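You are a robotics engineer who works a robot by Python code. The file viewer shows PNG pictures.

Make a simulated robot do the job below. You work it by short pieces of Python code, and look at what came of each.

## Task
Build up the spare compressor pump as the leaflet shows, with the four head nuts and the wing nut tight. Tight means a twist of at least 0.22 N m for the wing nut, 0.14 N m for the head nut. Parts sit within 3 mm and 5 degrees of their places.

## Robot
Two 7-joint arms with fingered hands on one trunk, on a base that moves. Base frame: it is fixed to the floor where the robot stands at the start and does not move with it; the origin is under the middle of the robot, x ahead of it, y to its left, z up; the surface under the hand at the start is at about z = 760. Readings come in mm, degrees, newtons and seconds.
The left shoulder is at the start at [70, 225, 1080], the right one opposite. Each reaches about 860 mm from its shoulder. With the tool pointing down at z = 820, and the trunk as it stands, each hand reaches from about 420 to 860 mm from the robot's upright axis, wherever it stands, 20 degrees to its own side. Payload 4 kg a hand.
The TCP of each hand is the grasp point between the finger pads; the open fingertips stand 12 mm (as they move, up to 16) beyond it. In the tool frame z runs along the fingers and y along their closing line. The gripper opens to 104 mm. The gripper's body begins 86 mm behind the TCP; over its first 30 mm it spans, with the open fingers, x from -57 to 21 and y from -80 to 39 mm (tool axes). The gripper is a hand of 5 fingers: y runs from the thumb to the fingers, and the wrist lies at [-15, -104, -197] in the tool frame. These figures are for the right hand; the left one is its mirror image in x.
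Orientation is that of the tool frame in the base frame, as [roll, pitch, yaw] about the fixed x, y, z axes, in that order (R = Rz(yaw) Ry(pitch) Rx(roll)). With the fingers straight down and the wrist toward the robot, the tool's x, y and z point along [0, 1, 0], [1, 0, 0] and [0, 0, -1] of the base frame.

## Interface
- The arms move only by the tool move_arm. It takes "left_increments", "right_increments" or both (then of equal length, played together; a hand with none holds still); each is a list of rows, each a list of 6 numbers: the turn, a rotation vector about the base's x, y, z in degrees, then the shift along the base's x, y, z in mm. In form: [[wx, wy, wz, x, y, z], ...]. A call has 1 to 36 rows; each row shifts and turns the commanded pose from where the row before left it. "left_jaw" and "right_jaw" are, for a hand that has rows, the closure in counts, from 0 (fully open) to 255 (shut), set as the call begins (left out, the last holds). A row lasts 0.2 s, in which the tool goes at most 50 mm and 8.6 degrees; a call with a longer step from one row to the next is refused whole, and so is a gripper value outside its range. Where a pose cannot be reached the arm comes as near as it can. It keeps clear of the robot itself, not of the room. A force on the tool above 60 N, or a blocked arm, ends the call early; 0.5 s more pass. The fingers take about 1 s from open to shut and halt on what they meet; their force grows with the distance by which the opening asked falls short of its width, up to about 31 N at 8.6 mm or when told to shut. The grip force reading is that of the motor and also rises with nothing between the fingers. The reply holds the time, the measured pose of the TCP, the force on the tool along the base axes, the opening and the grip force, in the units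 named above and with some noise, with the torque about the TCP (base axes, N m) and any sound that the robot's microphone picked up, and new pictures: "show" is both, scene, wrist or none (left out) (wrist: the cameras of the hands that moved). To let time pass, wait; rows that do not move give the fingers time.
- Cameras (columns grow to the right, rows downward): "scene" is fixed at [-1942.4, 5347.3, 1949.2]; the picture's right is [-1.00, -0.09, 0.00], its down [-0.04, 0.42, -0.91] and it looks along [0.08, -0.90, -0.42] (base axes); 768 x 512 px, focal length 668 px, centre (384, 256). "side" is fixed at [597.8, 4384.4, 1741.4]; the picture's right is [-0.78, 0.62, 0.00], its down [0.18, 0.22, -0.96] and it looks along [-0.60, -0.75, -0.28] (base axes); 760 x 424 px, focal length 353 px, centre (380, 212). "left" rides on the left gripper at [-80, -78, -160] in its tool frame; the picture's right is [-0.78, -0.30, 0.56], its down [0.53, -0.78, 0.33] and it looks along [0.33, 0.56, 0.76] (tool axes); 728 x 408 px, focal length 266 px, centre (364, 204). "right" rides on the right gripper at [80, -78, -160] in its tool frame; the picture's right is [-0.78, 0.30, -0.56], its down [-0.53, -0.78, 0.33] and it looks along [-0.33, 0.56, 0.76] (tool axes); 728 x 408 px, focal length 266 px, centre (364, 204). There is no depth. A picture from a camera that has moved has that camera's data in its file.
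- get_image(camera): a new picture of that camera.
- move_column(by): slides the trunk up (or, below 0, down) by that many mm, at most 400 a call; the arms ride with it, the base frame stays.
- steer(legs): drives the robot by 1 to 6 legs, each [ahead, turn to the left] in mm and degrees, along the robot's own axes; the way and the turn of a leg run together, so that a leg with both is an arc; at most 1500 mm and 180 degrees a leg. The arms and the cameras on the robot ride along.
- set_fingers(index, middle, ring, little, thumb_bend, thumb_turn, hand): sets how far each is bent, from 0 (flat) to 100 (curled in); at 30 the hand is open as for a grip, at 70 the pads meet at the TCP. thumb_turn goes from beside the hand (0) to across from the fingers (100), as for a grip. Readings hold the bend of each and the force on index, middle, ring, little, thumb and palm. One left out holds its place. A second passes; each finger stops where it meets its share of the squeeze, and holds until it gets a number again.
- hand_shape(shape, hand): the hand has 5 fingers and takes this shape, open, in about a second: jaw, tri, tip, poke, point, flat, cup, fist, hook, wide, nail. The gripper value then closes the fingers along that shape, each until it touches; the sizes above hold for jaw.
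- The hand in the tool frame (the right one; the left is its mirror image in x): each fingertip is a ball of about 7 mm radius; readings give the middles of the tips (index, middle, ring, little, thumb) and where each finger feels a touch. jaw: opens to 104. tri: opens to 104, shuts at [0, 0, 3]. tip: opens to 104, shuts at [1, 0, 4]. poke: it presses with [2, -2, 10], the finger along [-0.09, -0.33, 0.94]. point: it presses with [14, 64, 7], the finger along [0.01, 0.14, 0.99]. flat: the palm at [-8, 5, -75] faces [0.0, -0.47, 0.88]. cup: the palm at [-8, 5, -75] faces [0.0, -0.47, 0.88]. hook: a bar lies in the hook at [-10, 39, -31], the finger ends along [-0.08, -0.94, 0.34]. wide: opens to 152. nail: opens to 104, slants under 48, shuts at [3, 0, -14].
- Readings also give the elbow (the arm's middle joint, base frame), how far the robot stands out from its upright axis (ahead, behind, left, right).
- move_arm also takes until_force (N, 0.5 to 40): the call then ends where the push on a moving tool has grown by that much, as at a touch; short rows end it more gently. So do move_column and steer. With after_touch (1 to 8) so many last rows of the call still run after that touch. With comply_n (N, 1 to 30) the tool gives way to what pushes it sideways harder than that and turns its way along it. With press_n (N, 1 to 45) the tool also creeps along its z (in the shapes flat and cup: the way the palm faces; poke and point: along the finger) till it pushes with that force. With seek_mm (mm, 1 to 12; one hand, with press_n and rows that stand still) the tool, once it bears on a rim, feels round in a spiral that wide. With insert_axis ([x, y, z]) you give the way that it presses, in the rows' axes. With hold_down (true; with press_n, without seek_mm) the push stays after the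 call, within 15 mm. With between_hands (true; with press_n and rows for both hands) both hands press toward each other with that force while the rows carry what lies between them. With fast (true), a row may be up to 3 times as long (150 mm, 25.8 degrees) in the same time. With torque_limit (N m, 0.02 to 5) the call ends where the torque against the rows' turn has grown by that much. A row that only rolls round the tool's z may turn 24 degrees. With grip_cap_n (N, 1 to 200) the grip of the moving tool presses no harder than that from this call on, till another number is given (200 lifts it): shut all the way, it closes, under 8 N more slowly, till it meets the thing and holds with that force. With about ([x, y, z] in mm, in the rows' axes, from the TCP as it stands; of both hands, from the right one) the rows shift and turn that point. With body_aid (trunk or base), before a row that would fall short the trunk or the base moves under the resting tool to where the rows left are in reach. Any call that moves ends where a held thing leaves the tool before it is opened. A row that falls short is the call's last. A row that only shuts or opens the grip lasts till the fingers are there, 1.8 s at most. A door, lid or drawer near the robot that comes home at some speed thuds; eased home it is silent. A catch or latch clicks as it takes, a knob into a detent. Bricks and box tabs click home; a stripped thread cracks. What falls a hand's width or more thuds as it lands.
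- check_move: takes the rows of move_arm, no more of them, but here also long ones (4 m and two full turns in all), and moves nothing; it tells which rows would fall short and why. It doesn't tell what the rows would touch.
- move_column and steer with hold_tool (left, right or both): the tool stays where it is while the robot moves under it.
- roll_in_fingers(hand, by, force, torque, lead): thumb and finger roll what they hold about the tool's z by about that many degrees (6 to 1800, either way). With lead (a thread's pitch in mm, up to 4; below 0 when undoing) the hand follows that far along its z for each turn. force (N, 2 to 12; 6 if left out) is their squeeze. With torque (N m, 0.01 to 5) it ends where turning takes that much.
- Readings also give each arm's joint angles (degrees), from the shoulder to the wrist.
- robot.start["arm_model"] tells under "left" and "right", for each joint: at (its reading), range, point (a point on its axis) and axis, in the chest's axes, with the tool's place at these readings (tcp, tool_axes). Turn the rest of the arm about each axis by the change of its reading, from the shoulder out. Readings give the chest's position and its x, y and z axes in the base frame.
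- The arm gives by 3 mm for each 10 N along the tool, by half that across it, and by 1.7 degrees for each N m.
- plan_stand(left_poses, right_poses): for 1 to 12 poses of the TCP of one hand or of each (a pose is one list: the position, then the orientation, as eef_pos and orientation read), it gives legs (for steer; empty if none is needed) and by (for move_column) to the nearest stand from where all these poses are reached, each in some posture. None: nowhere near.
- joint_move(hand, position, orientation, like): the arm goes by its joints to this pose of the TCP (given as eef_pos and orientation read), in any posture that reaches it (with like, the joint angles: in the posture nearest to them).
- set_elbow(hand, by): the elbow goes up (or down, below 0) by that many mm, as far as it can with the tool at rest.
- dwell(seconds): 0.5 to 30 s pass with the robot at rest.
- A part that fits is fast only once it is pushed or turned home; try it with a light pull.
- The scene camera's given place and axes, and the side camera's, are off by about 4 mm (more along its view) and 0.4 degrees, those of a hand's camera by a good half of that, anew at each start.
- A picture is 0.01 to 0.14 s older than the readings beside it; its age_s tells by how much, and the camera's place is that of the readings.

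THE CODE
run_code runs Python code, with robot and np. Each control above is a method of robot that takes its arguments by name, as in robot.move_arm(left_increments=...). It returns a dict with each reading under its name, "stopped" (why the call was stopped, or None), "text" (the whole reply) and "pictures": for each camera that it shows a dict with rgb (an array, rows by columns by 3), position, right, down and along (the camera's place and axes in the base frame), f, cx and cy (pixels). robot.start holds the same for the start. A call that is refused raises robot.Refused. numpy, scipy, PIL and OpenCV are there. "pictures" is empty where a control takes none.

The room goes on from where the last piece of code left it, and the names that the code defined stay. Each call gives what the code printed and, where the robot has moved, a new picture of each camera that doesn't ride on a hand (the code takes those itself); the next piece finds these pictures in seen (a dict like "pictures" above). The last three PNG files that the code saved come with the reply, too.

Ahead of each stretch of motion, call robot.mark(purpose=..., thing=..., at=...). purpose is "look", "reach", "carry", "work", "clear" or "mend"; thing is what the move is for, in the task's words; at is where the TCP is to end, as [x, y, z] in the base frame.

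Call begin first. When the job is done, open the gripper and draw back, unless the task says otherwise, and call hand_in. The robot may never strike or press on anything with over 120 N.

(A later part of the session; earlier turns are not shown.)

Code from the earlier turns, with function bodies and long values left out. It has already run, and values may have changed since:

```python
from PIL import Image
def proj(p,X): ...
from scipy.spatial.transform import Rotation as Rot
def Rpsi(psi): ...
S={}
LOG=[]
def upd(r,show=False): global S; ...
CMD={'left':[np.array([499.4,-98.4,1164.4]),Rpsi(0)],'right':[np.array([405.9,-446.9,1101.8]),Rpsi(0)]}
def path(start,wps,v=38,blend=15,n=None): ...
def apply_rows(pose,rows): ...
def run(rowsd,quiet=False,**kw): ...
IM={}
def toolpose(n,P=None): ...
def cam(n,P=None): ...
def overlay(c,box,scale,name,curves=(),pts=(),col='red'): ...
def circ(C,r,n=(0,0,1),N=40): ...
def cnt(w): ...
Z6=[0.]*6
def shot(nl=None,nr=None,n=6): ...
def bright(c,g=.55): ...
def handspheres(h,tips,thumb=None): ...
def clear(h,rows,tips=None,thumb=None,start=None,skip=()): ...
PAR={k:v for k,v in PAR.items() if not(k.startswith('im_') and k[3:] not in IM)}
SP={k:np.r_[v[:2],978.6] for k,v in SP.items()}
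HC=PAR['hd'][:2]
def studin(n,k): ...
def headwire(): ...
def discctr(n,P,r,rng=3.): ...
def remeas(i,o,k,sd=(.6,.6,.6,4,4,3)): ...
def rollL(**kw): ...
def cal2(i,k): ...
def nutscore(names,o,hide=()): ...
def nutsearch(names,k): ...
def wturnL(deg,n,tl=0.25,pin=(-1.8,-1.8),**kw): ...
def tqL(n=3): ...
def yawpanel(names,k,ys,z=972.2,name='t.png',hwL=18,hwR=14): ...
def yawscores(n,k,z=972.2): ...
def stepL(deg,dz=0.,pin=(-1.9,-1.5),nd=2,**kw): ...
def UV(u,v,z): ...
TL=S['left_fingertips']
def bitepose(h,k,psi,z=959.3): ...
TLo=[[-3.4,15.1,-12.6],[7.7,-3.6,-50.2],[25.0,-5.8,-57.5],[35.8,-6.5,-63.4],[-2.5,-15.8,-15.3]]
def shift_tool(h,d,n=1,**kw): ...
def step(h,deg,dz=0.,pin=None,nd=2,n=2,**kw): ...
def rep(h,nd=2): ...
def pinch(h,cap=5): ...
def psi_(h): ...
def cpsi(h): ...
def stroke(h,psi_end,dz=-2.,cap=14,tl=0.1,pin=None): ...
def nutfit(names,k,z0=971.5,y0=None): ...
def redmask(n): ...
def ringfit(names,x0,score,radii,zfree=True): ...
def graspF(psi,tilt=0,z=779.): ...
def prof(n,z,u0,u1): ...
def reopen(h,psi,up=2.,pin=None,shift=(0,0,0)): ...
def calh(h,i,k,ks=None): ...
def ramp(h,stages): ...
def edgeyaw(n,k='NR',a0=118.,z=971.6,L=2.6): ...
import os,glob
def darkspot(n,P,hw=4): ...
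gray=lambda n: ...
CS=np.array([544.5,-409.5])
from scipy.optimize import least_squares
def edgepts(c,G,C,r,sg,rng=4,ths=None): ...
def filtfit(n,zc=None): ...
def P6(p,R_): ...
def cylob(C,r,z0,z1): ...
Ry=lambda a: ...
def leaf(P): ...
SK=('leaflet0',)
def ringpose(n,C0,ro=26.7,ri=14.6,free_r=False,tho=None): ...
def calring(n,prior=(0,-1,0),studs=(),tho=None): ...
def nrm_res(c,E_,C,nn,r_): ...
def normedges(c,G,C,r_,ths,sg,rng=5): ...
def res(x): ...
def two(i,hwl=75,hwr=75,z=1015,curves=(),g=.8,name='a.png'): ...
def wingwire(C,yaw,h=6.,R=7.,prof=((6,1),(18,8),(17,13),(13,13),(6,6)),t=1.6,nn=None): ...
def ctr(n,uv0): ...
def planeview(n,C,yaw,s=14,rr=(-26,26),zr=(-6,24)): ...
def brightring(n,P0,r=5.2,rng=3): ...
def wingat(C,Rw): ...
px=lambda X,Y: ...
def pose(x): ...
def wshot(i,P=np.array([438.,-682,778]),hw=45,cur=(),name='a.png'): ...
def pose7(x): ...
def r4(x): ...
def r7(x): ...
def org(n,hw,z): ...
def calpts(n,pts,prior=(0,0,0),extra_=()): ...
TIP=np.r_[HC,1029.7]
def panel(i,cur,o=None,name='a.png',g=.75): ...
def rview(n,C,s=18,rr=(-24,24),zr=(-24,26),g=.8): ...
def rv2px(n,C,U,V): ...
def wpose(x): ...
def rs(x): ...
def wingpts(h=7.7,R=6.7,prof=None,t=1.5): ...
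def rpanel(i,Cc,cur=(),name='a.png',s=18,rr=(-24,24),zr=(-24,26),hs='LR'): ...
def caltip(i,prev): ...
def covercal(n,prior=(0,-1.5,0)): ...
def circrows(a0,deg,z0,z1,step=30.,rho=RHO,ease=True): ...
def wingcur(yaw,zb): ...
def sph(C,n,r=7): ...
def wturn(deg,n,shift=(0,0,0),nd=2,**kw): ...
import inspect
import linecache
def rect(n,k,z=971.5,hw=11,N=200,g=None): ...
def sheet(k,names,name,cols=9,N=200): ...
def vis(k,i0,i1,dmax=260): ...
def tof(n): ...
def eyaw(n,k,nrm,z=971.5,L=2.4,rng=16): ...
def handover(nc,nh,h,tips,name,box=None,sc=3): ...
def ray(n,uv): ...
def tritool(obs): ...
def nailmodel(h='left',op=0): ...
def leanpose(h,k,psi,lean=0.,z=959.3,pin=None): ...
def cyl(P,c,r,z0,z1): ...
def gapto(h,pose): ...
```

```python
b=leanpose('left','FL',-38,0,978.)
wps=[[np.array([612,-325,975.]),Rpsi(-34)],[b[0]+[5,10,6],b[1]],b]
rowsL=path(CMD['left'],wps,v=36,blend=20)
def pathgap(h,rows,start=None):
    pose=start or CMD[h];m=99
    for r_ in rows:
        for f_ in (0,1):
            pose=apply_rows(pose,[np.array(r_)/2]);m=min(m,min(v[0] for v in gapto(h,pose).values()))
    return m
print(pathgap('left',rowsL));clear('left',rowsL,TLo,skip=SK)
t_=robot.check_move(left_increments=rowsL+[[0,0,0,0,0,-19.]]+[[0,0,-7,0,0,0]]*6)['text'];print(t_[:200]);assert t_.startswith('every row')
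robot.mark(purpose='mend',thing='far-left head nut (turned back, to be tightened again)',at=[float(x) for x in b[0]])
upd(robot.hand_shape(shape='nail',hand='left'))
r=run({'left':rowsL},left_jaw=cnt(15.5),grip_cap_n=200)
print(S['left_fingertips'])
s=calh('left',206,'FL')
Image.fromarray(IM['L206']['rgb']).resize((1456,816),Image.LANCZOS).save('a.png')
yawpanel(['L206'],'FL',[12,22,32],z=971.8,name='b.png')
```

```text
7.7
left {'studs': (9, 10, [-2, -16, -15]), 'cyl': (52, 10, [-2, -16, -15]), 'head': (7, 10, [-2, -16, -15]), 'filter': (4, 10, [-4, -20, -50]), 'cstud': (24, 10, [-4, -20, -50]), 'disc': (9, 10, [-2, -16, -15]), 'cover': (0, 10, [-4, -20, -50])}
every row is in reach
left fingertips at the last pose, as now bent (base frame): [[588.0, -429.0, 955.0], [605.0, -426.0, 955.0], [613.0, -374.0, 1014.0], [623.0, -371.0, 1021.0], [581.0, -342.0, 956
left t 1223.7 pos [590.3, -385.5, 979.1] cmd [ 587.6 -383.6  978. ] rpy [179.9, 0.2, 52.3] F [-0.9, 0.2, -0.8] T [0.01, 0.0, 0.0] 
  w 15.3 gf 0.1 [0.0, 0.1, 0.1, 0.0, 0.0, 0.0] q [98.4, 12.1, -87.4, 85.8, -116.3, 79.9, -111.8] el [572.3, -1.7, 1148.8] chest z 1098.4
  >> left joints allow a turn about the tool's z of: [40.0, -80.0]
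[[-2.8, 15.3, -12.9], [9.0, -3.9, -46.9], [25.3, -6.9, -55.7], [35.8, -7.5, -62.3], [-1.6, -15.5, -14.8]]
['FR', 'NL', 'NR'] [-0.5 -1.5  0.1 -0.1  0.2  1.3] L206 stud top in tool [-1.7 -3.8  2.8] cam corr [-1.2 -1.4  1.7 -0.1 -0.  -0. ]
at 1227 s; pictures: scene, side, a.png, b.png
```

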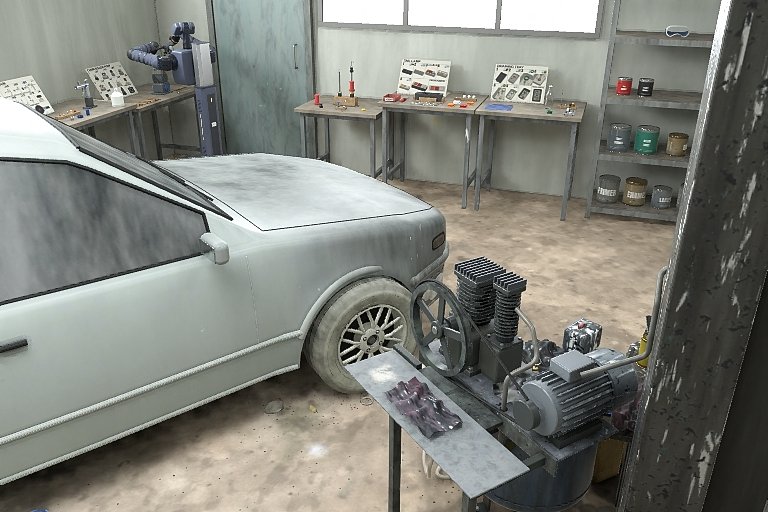

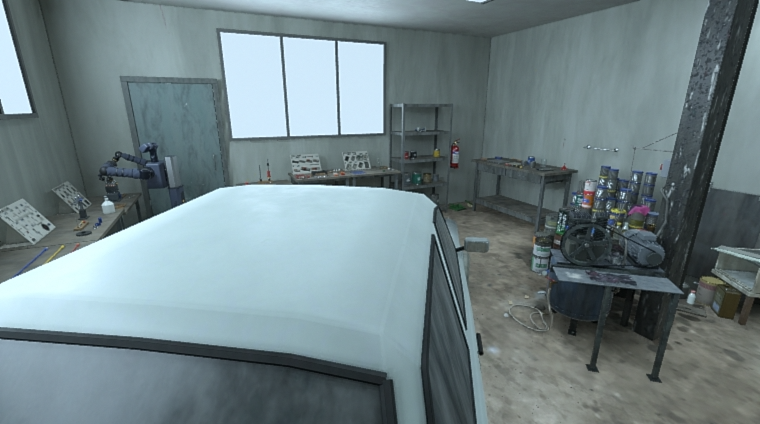

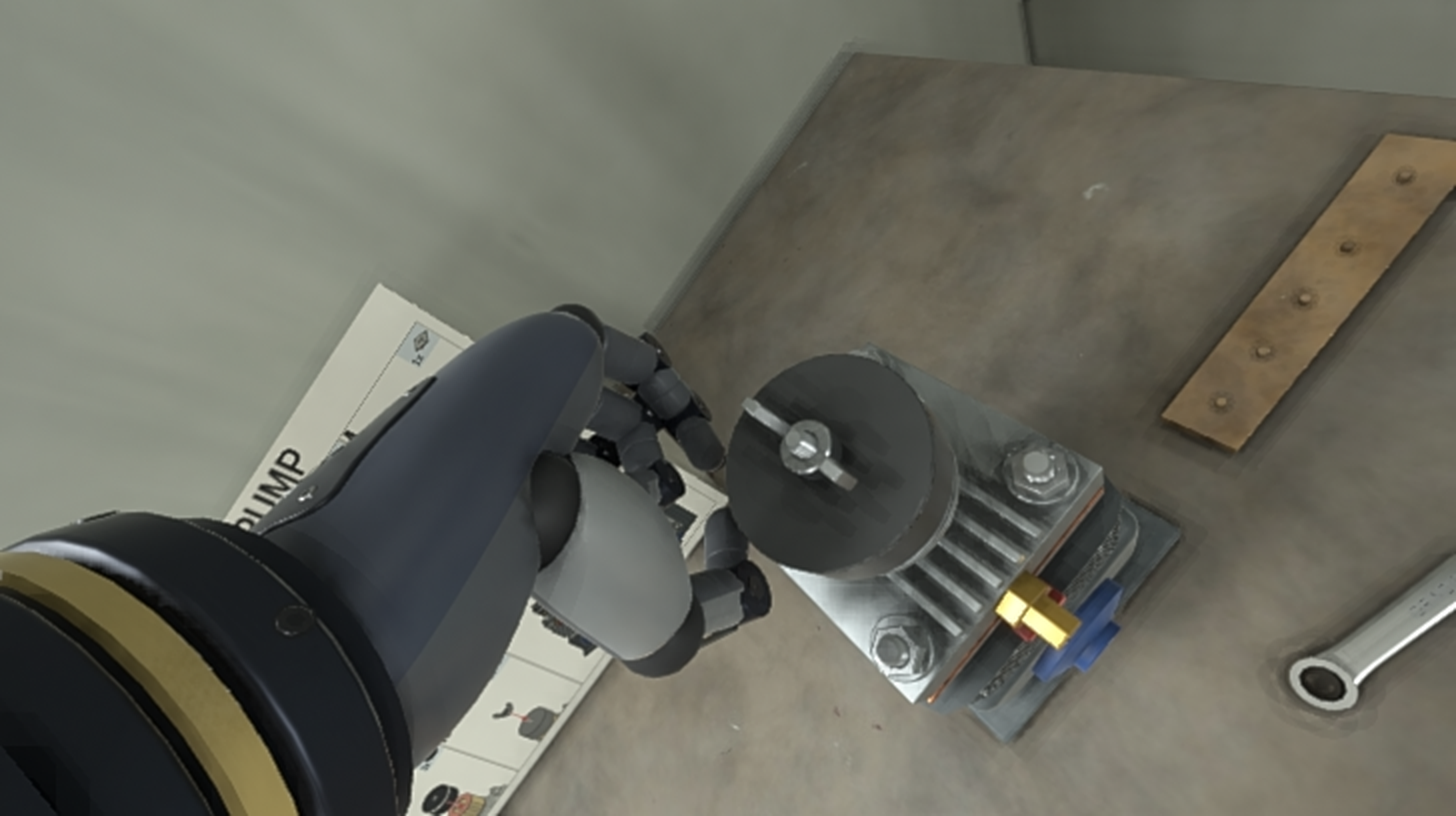

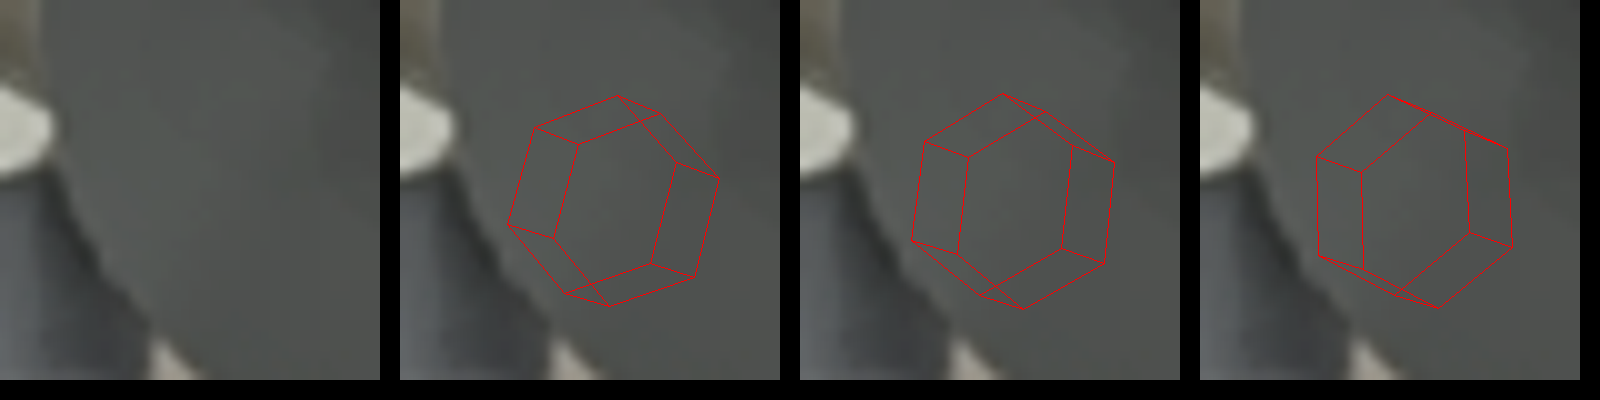

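```python
def cal2(n,ks,k,show=True,name='a.png'):
    IM[n]['d']=np.array([0,-1.,0,0,0,0]);pts=[]
    for q in ks:
        P=np.r_[HC,1029.9] if q=='C' else SP[q];uv,b=discctr(n,P,2.45 if q=='C' else 3.1,3.);pts.append((P,uv));print(q,np.round(b,1),end=' ')
    def f(d):
        Q=dict(PAR);Q['im_'+n]=d;c=cam(n,Q);return np.r_[np.concatenate([(proj(c,P)-uv)/.35 for P,uv in pts]),(d-[-.3,-1.1,0,0,0,0])/[.7,.7,.6,.12,.12,.12]]
    s=least_squares(f,IM[n]['d'].copy(),loss='soft_l1');IM[n]['d']=s.x;print('res',np.round(s.fun[:2*len(pts)]*.35,1))
    if show:
        W_=Image.new('RGB',(400*len(ks),400));c=cam(n)
        for j,(q,(P,uv)) in enumerate(zip(ks,pts)):
            u,v=proj(c,P).astype(int);overlay(bright(c,.8),(u-20,v-20,u+20,v+20),10,'t_.png',[(circ(P,2.45 if q=='C' else 3.1,np.array([0,0,1.])),'red')]);W_.paste(Image.open('t_.png'),(400*j,0))
        os.remove('t_.png');W_.save(name)
    return studin(n,k)
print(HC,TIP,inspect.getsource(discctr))
s=cal2('L206',('NL','NR','C'),'FL')
yawpanel(['L206'],'NL',[0,7,14],z=971.8,name='b.png');yawpanel(['L206'],'NR',[20,28,36],z=971.8,name='c.png')
print(IM['L206']['raw'],[(n,np.round(studin(n,k),1).tolist()) for n,k in (('L129','FL'),('L130','FL'),('L138','NL'),('L141','NL'),('R171','NR'),('R172','NR'))])
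```

```text
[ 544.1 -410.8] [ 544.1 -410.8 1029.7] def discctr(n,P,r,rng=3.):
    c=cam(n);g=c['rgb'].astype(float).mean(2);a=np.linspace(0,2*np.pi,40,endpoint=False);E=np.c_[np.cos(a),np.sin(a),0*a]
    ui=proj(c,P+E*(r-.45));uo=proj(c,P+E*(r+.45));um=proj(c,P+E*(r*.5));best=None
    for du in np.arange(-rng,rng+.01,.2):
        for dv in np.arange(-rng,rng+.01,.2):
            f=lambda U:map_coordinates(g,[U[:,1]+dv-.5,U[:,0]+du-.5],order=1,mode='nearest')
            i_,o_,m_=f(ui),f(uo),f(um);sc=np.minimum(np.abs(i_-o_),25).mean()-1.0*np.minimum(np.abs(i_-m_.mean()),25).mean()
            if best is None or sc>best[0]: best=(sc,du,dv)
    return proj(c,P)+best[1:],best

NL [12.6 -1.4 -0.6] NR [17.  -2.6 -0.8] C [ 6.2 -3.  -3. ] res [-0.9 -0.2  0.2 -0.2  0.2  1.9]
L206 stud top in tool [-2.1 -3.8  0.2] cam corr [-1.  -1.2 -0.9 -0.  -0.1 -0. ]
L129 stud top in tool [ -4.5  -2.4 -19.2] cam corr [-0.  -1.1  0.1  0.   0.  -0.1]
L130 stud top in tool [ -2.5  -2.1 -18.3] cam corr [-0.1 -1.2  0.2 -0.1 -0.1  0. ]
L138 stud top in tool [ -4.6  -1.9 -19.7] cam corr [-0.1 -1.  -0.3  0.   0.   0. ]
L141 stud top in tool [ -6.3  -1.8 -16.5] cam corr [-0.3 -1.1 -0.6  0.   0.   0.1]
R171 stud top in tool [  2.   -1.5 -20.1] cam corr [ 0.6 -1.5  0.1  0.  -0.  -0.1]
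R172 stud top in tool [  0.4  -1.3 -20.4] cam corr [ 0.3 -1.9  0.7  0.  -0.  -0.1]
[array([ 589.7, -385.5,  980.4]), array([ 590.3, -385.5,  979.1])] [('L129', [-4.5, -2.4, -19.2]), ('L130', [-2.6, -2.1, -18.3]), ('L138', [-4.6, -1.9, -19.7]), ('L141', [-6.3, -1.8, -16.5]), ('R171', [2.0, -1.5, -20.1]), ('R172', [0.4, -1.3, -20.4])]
at 1227 s; pictures: a.png, b.png, c.png
```

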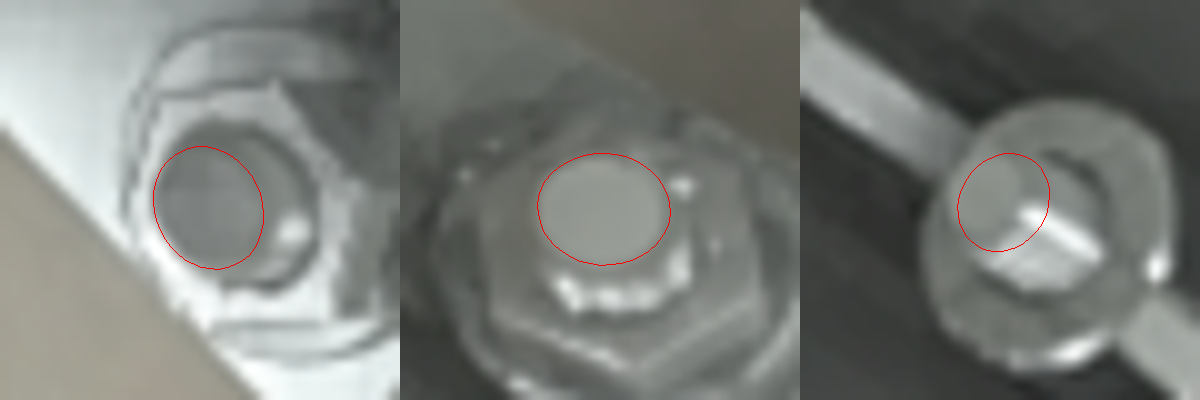

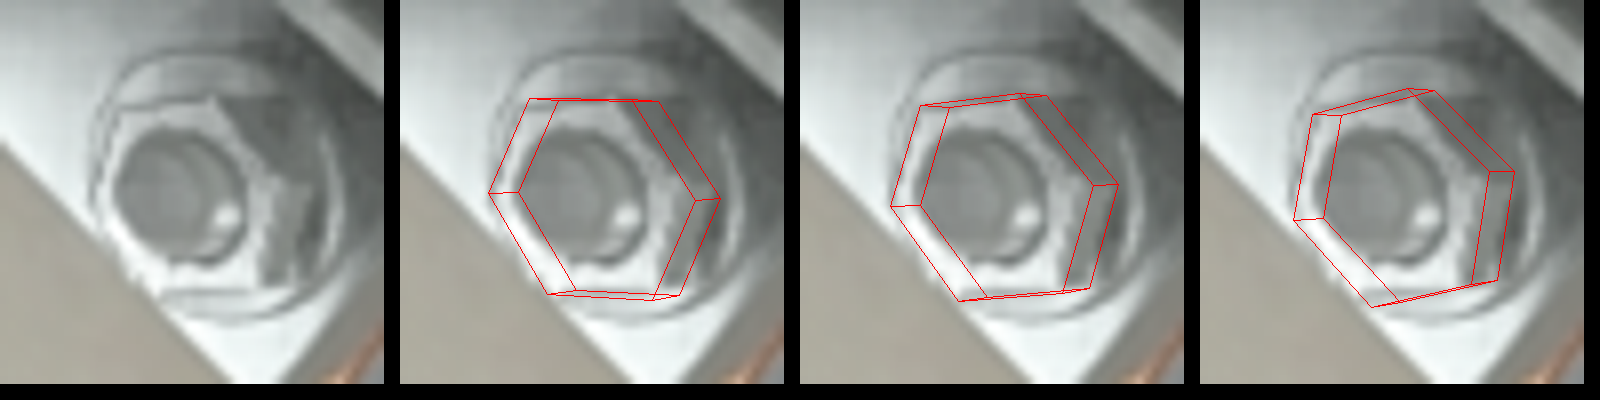

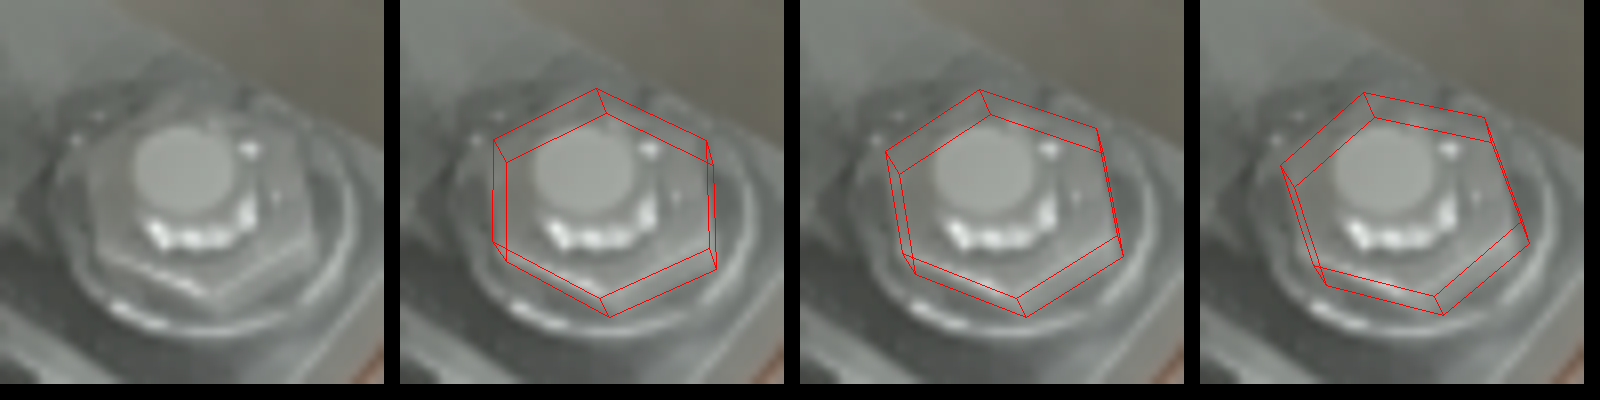

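```python
robot.mark(purpose='reach',thing='far-left head nut',at=[588.,-384.,959.])
R_=CMD['left'][1];a=R_@[0.3,-2.4,0]
rows=[[0,0,0,*(a*.7+[0,0,-4])],[0,0,0,*(a*.3+[0,0,-5])],[0,0,0,0,0,-5],[0,0,0,0,0,-3.8],[0,0,0,0,0,-2]]
rows=[[float(x) for x in r_] for r_ in rows]
r=run({'left':rows},until_force=5)
print(S['left_fingertips'],S.get('left_touch'))
shot('L207',n=8);s=cal2('L207',('NL','NR'),'FL',name='a.png');print(IM['L207']['raw'])
Image.fromarray(IM['L207']['rgb'][100:380,240:620]).resize((1520,1120),Image.LANCZOS).save('b.png')
```

```text
left t 1228.3 pos [586.5, -384.4, 958.4] cmd [ 585.9 -381.9  958.2] rpy [179.9, 0.3, 52.3] F [-0.2, 0.3, 0.1] T [0.0, 0.04, -0.02] 
  w 15.3 gf 0.1 [0.0, 0.1, 0.1, 0.0, 0.1, 0.0] q [96.6, 12.5, -88.8, 87.1, -118.1, 78.7, -110.1] el [574.5, -5.3, 1137.4] chest z 1098.4
  >> left joints allow a turn about the tool's z of: [40.0, -90.0]
[[-2.8, 15.3, -12.9], [9.0, -3.9, -46.9], [25.3, -6.9, -55.7], [35.8, -7.5, -62.3], [-1.6, -15.5, -14.8]] None
NL [13.5  0.   0.2] NR [18.2 -0.8 -0.4] res [-0.3 -0.3  0.2  0.2]
L207 stud top in tool [ -1.7  -1.6 -19.6] cam corr [-0.1 -1.2 -0.1  0.  -0.  -0.1]
[array([ 587.8, -384.8,  959.6]), array([ 586.5, -384.4,  958.4])]
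at 1231 s; pictures: scene, side, a.png, b.png
```

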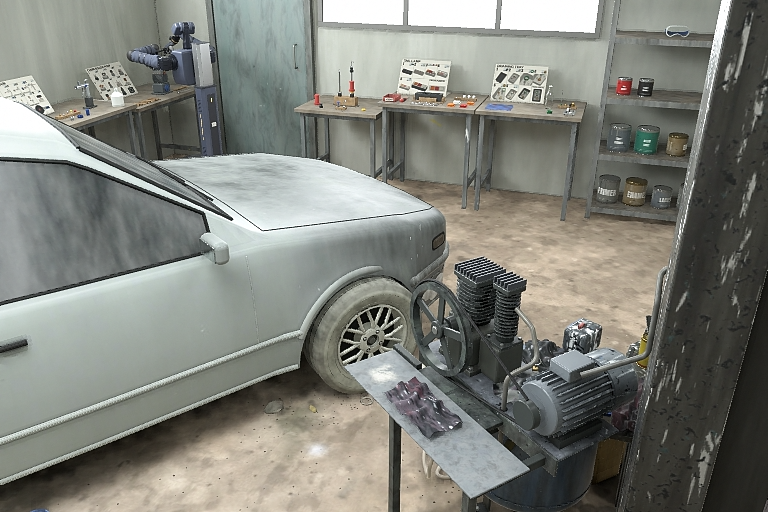

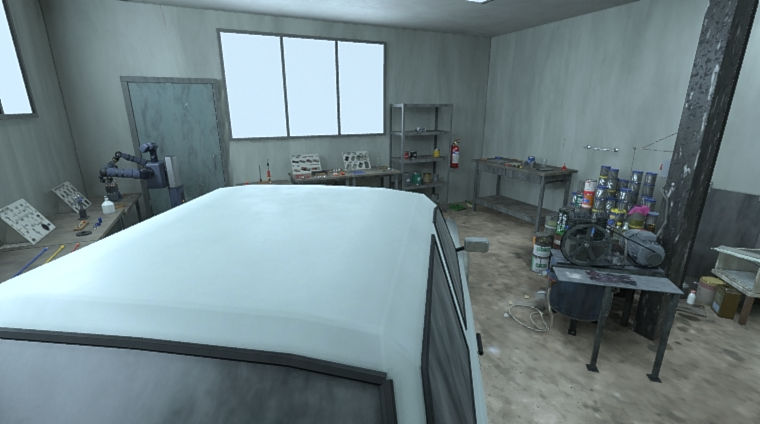

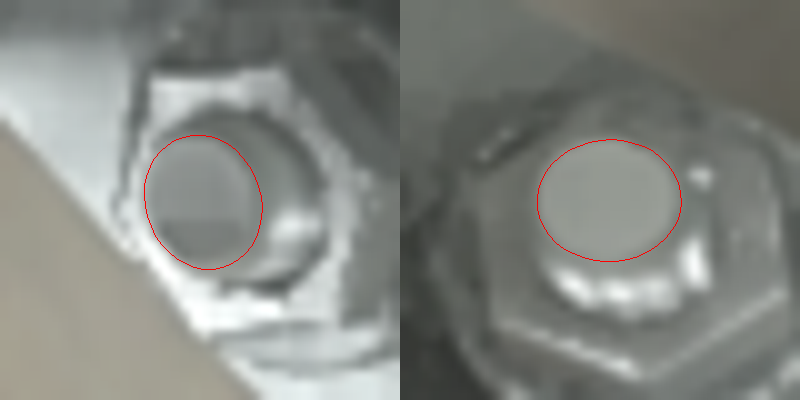

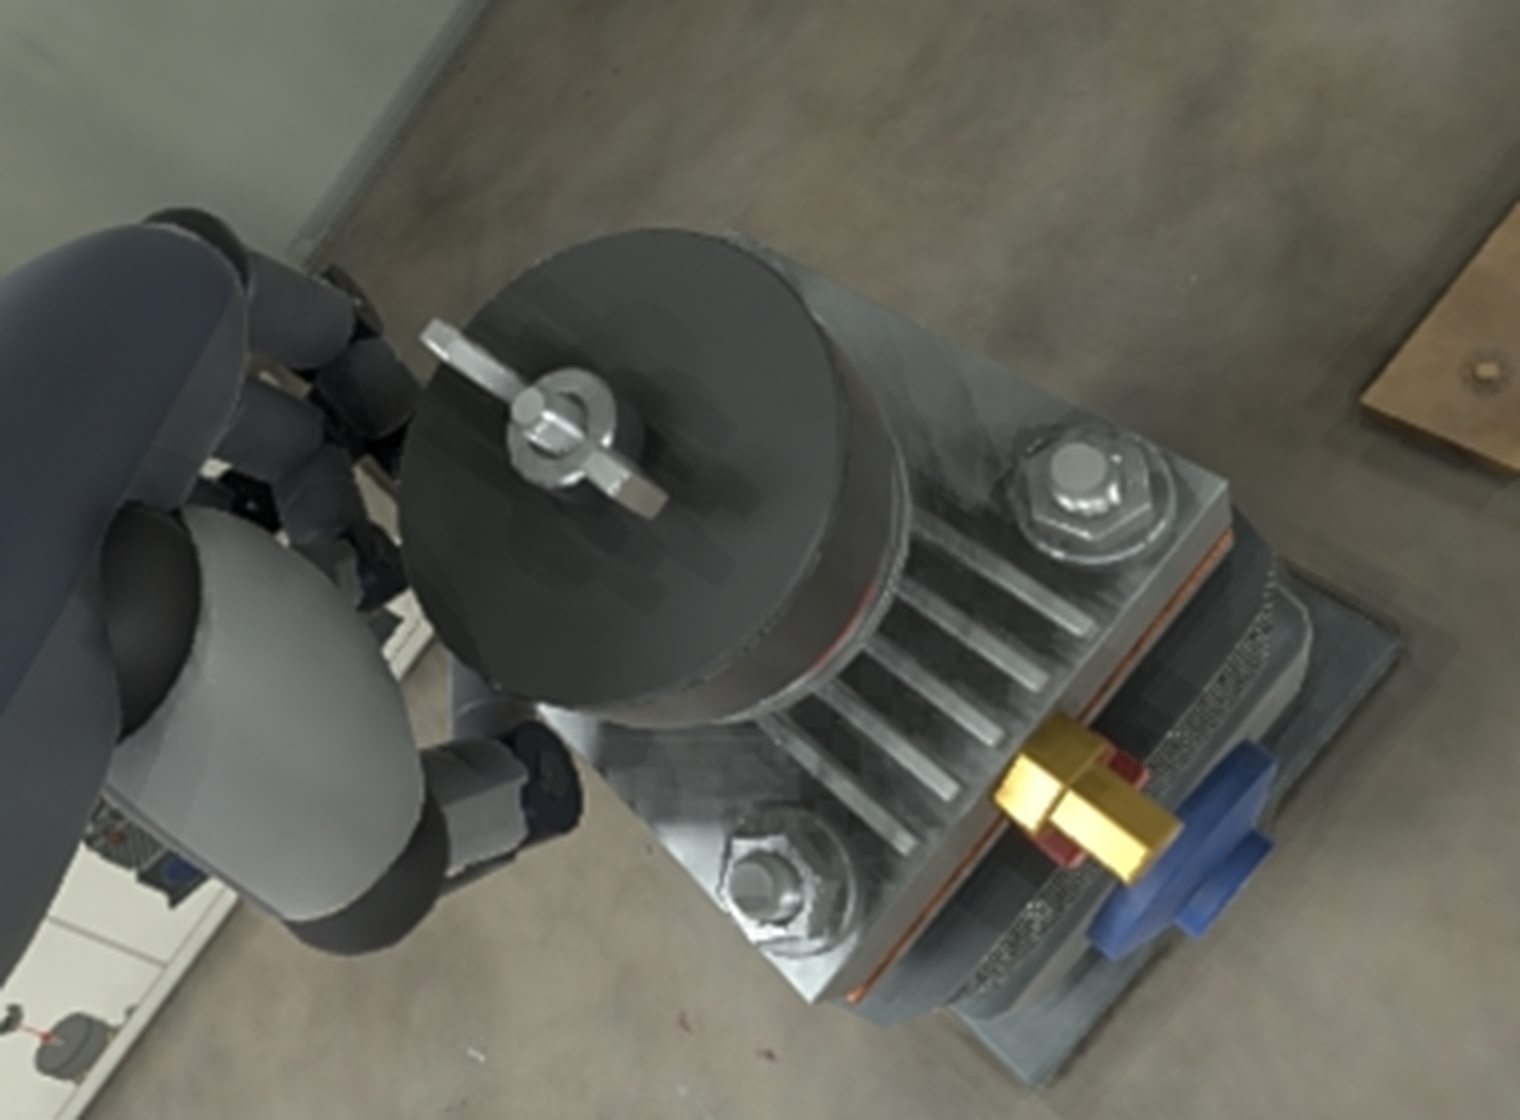

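```python
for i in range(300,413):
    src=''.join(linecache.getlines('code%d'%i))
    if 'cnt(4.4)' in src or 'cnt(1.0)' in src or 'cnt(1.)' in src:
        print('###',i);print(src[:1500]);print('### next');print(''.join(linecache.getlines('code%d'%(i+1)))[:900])
for i in range(568,584):
    l=LOG[i];print(i,l['time'],l['right_eef_pos'],l['right_orientation'][2]-90,l['right_torque'][2],l.get('right_mean force') or l['right_contact_force'],l['right_grip_width'],l['right_finger forces'][0],l.get('right_touch'))
```

```text
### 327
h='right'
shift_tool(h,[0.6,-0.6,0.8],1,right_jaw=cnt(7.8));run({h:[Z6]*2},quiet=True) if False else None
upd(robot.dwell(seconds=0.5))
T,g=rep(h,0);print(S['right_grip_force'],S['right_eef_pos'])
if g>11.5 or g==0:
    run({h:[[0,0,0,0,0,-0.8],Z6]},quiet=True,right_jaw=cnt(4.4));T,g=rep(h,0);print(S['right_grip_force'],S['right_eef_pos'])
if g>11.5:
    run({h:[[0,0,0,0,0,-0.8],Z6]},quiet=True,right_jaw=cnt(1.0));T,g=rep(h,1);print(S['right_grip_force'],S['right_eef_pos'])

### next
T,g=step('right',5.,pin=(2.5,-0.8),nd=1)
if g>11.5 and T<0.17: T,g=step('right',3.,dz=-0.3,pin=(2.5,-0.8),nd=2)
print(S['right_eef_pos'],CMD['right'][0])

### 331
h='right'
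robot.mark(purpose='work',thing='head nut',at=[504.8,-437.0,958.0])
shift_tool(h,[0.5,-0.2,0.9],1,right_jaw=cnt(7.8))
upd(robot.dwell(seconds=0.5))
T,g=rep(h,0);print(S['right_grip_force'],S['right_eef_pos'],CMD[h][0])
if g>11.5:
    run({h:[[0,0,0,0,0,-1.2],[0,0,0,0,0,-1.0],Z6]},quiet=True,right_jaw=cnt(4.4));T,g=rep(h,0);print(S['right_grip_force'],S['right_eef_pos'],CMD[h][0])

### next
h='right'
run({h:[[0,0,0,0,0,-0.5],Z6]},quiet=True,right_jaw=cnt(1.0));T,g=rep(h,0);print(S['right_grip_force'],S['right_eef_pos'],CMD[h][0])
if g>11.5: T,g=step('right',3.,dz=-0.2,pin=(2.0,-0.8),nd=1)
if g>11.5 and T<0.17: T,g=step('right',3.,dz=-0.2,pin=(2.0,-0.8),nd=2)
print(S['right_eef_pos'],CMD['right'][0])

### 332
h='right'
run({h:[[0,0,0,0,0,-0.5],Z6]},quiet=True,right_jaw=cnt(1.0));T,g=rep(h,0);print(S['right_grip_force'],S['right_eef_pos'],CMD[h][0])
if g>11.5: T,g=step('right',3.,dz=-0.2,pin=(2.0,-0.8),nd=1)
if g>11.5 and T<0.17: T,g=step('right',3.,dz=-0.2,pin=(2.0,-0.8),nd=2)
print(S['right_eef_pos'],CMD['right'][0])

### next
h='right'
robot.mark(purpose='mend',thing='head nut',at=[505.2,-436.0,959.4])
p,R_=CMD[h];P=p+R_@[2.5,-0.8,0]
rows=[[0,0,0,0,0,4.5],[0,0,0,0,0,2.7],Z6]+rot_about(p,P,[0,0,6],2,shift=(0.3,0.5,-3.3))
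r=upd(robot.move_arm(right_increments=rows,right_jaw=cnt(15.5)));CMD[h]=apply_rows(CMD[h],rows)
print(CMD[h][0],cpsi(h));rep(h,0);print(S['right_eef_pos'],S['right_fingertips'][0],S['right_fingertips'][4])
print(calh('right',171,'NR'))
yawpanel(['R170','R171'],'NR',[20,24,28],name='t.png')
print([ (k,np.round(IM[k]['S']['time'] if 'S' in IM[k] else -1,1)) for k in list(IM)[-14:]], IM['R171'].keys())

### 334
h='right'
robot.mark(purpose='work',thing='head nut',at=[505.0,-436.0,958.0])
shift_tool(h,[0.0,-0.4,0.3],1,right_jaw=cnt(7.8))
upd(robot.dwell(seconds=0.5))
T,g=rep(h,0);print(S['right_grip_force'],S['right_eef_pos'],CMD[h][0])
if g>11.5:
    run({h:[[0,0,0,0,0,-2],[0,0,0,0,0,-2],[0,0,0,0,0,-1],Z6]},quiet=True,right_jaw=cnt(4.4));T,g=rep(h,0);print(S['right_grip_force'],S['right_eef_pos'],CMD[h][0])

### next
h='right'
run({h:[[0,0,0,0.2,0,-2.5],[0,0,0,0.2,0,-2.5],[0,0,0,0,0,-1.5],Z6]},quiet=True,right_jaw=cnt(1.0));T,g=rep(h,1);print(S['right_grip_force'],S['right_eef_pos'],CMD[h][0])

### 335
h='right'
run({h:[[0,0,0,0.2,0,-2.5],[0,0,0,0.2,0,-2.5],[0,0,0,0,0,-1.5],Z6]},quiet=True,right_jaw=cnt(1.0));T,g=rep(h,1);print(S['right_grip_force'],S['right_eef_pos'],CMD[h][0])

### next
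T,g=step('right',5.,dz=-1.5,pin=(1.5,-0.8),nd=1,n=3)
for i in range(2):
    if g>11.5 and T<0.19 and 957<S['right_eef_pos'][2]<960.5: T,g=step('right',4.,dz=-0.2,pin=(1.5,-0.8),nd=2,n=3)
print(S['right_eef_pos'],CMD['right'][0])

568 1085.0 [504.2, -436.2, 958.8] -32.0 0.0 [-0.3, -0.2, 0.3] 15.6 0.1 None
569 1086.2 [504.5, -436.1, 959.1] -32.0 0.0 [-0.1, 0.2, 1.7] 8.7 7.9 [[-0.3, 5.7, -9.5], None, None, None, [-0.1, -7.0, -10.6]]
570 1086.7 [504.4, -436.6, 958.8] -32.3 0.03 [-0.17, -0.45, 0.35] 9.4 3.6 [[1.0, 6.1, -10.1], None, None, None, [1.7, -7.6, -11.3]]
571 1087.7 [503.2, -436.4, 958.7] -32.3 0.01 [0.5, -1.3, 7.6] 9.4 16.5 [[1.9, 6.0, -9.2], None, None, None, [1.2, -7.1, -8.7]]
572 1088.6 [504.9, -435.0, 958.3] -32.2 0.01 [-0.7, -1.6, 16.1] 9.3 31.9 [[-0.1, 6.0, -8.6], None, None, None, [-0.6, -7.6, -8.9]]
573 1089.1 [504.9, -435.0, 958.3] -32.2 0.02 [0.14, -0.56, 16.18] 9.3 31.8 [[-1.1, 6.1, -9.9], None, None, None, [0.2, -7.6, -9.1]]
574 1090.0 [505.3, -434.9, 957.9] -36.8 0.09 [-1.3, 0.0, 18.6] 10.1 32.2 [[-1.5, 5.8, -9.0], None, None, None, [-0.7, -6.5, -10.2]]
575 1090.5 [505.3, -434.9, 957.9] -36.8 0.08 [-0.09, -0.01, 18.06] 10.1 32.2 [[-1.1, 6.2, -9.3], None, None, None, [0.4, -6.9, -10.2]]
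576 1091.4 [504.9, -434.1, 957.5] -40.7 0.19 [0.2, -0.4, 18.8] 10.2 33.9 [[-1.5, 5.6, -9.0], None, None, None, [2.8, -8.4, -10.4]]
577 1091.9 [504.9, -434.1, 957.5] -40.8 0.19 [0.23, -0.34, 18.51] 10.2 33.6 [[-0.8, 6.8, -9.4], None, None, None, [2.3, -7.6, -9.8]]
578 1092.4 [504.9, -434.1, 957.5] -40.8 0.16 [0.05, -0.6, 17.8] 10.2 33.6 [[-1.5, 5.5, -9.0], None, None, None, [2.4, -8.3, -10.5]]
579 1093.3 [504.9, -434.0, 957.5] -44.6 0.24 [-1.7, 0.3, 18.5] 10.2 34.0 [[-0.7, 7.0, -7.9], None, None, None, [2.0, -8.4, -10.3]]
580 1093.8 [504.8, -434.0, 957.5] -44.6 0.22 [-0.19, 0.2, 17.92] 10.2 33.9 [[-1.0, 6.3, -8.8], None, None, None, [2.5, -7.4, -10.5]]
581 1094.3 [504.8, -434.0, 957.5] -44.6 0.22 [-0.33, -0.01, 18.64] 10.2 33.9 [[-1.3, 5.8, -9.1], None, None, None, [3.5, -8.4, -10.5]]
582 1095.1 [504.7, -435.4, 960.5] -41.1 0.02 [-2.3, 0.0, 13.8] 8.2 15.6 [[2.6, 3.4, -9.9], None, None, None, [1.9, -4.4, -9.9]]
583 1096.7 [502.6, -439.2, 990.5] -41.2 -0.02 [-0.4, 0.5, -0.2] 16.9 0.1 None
at 1231 s; pictures: none, as the robot has not moved
```

```python
h='left'
robot.mark(purpose='work',thing='far-left head nut',at=[588.,-385.,958.])
def bite(h,d0):
    shift_tool(h,d0,1,left_jaw=cnt(7.8)) if h=='left' else shift_tool(h,d0,1,right_jaw=cnt(7.8))
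    upd(robot.dwell(seconds=0.5));T,g=rep(h,0)
    if g>11.5:
        run({h:[[0,0,0,0,0,-2],[0,0,0,0,0,-2],[0,0,0,0,0,-1],Z6]},quiet=True,**{h+'_jaw':cnt(4.4)});T,g=rep(h,0)
    if g>11.5:
        run({h:[[0,0,0,0,0,-2.5],[0,0,0,0,0,-2.5],[0,0,0,0,0,-1.5],Z6]},quiet=True,**{h+'_jaw':cnt(1.0)});T,g=rep(h,1)
    print(S[h+'_eef_pos'],CMD[h][0]);return g
g=bite(h,[0.4,-0.2,0.2])
```

```text
>> left_touch: [[0.1, 6.3, -9.1], -, -, -, [0.8, -6.4, -8.5]] | left joints allow a turn about the tool's z of: [40.0, -90.0]
psi -38 z 957.6 Tz [0.03] 0.030 Ftool [-0.2 -1.7 -1.9] w 10.2 ff 6.4 8.5 I [ 0.7  5.1 -9.9] T [-0.5 -6.9 -9.7] gap 12.1 tips x -3.8 -2.8 
  >> left_touch: [[-2.4, 3.7, -10.7], -, -, -, [-1.9, -2.6, -10.3]] | left joints allow a turn about the tool's z of: [40.0, -90.0]
psi -38 z 960.6 Tz [0.02] 0.020 Ftool [ -1.4  -0.6 -13.4] w 8.3 ff 12.6 14.8 I [ -2.4   3.7 -10.7] T [ -1.9  -2.6 -10.3] gap 6.3 tips x -3.9 -3.5 
[586.5, -382.9, 960.6] [ 585.9 -381.4  953. ]
at 1235 s; pictures: scene, side
```

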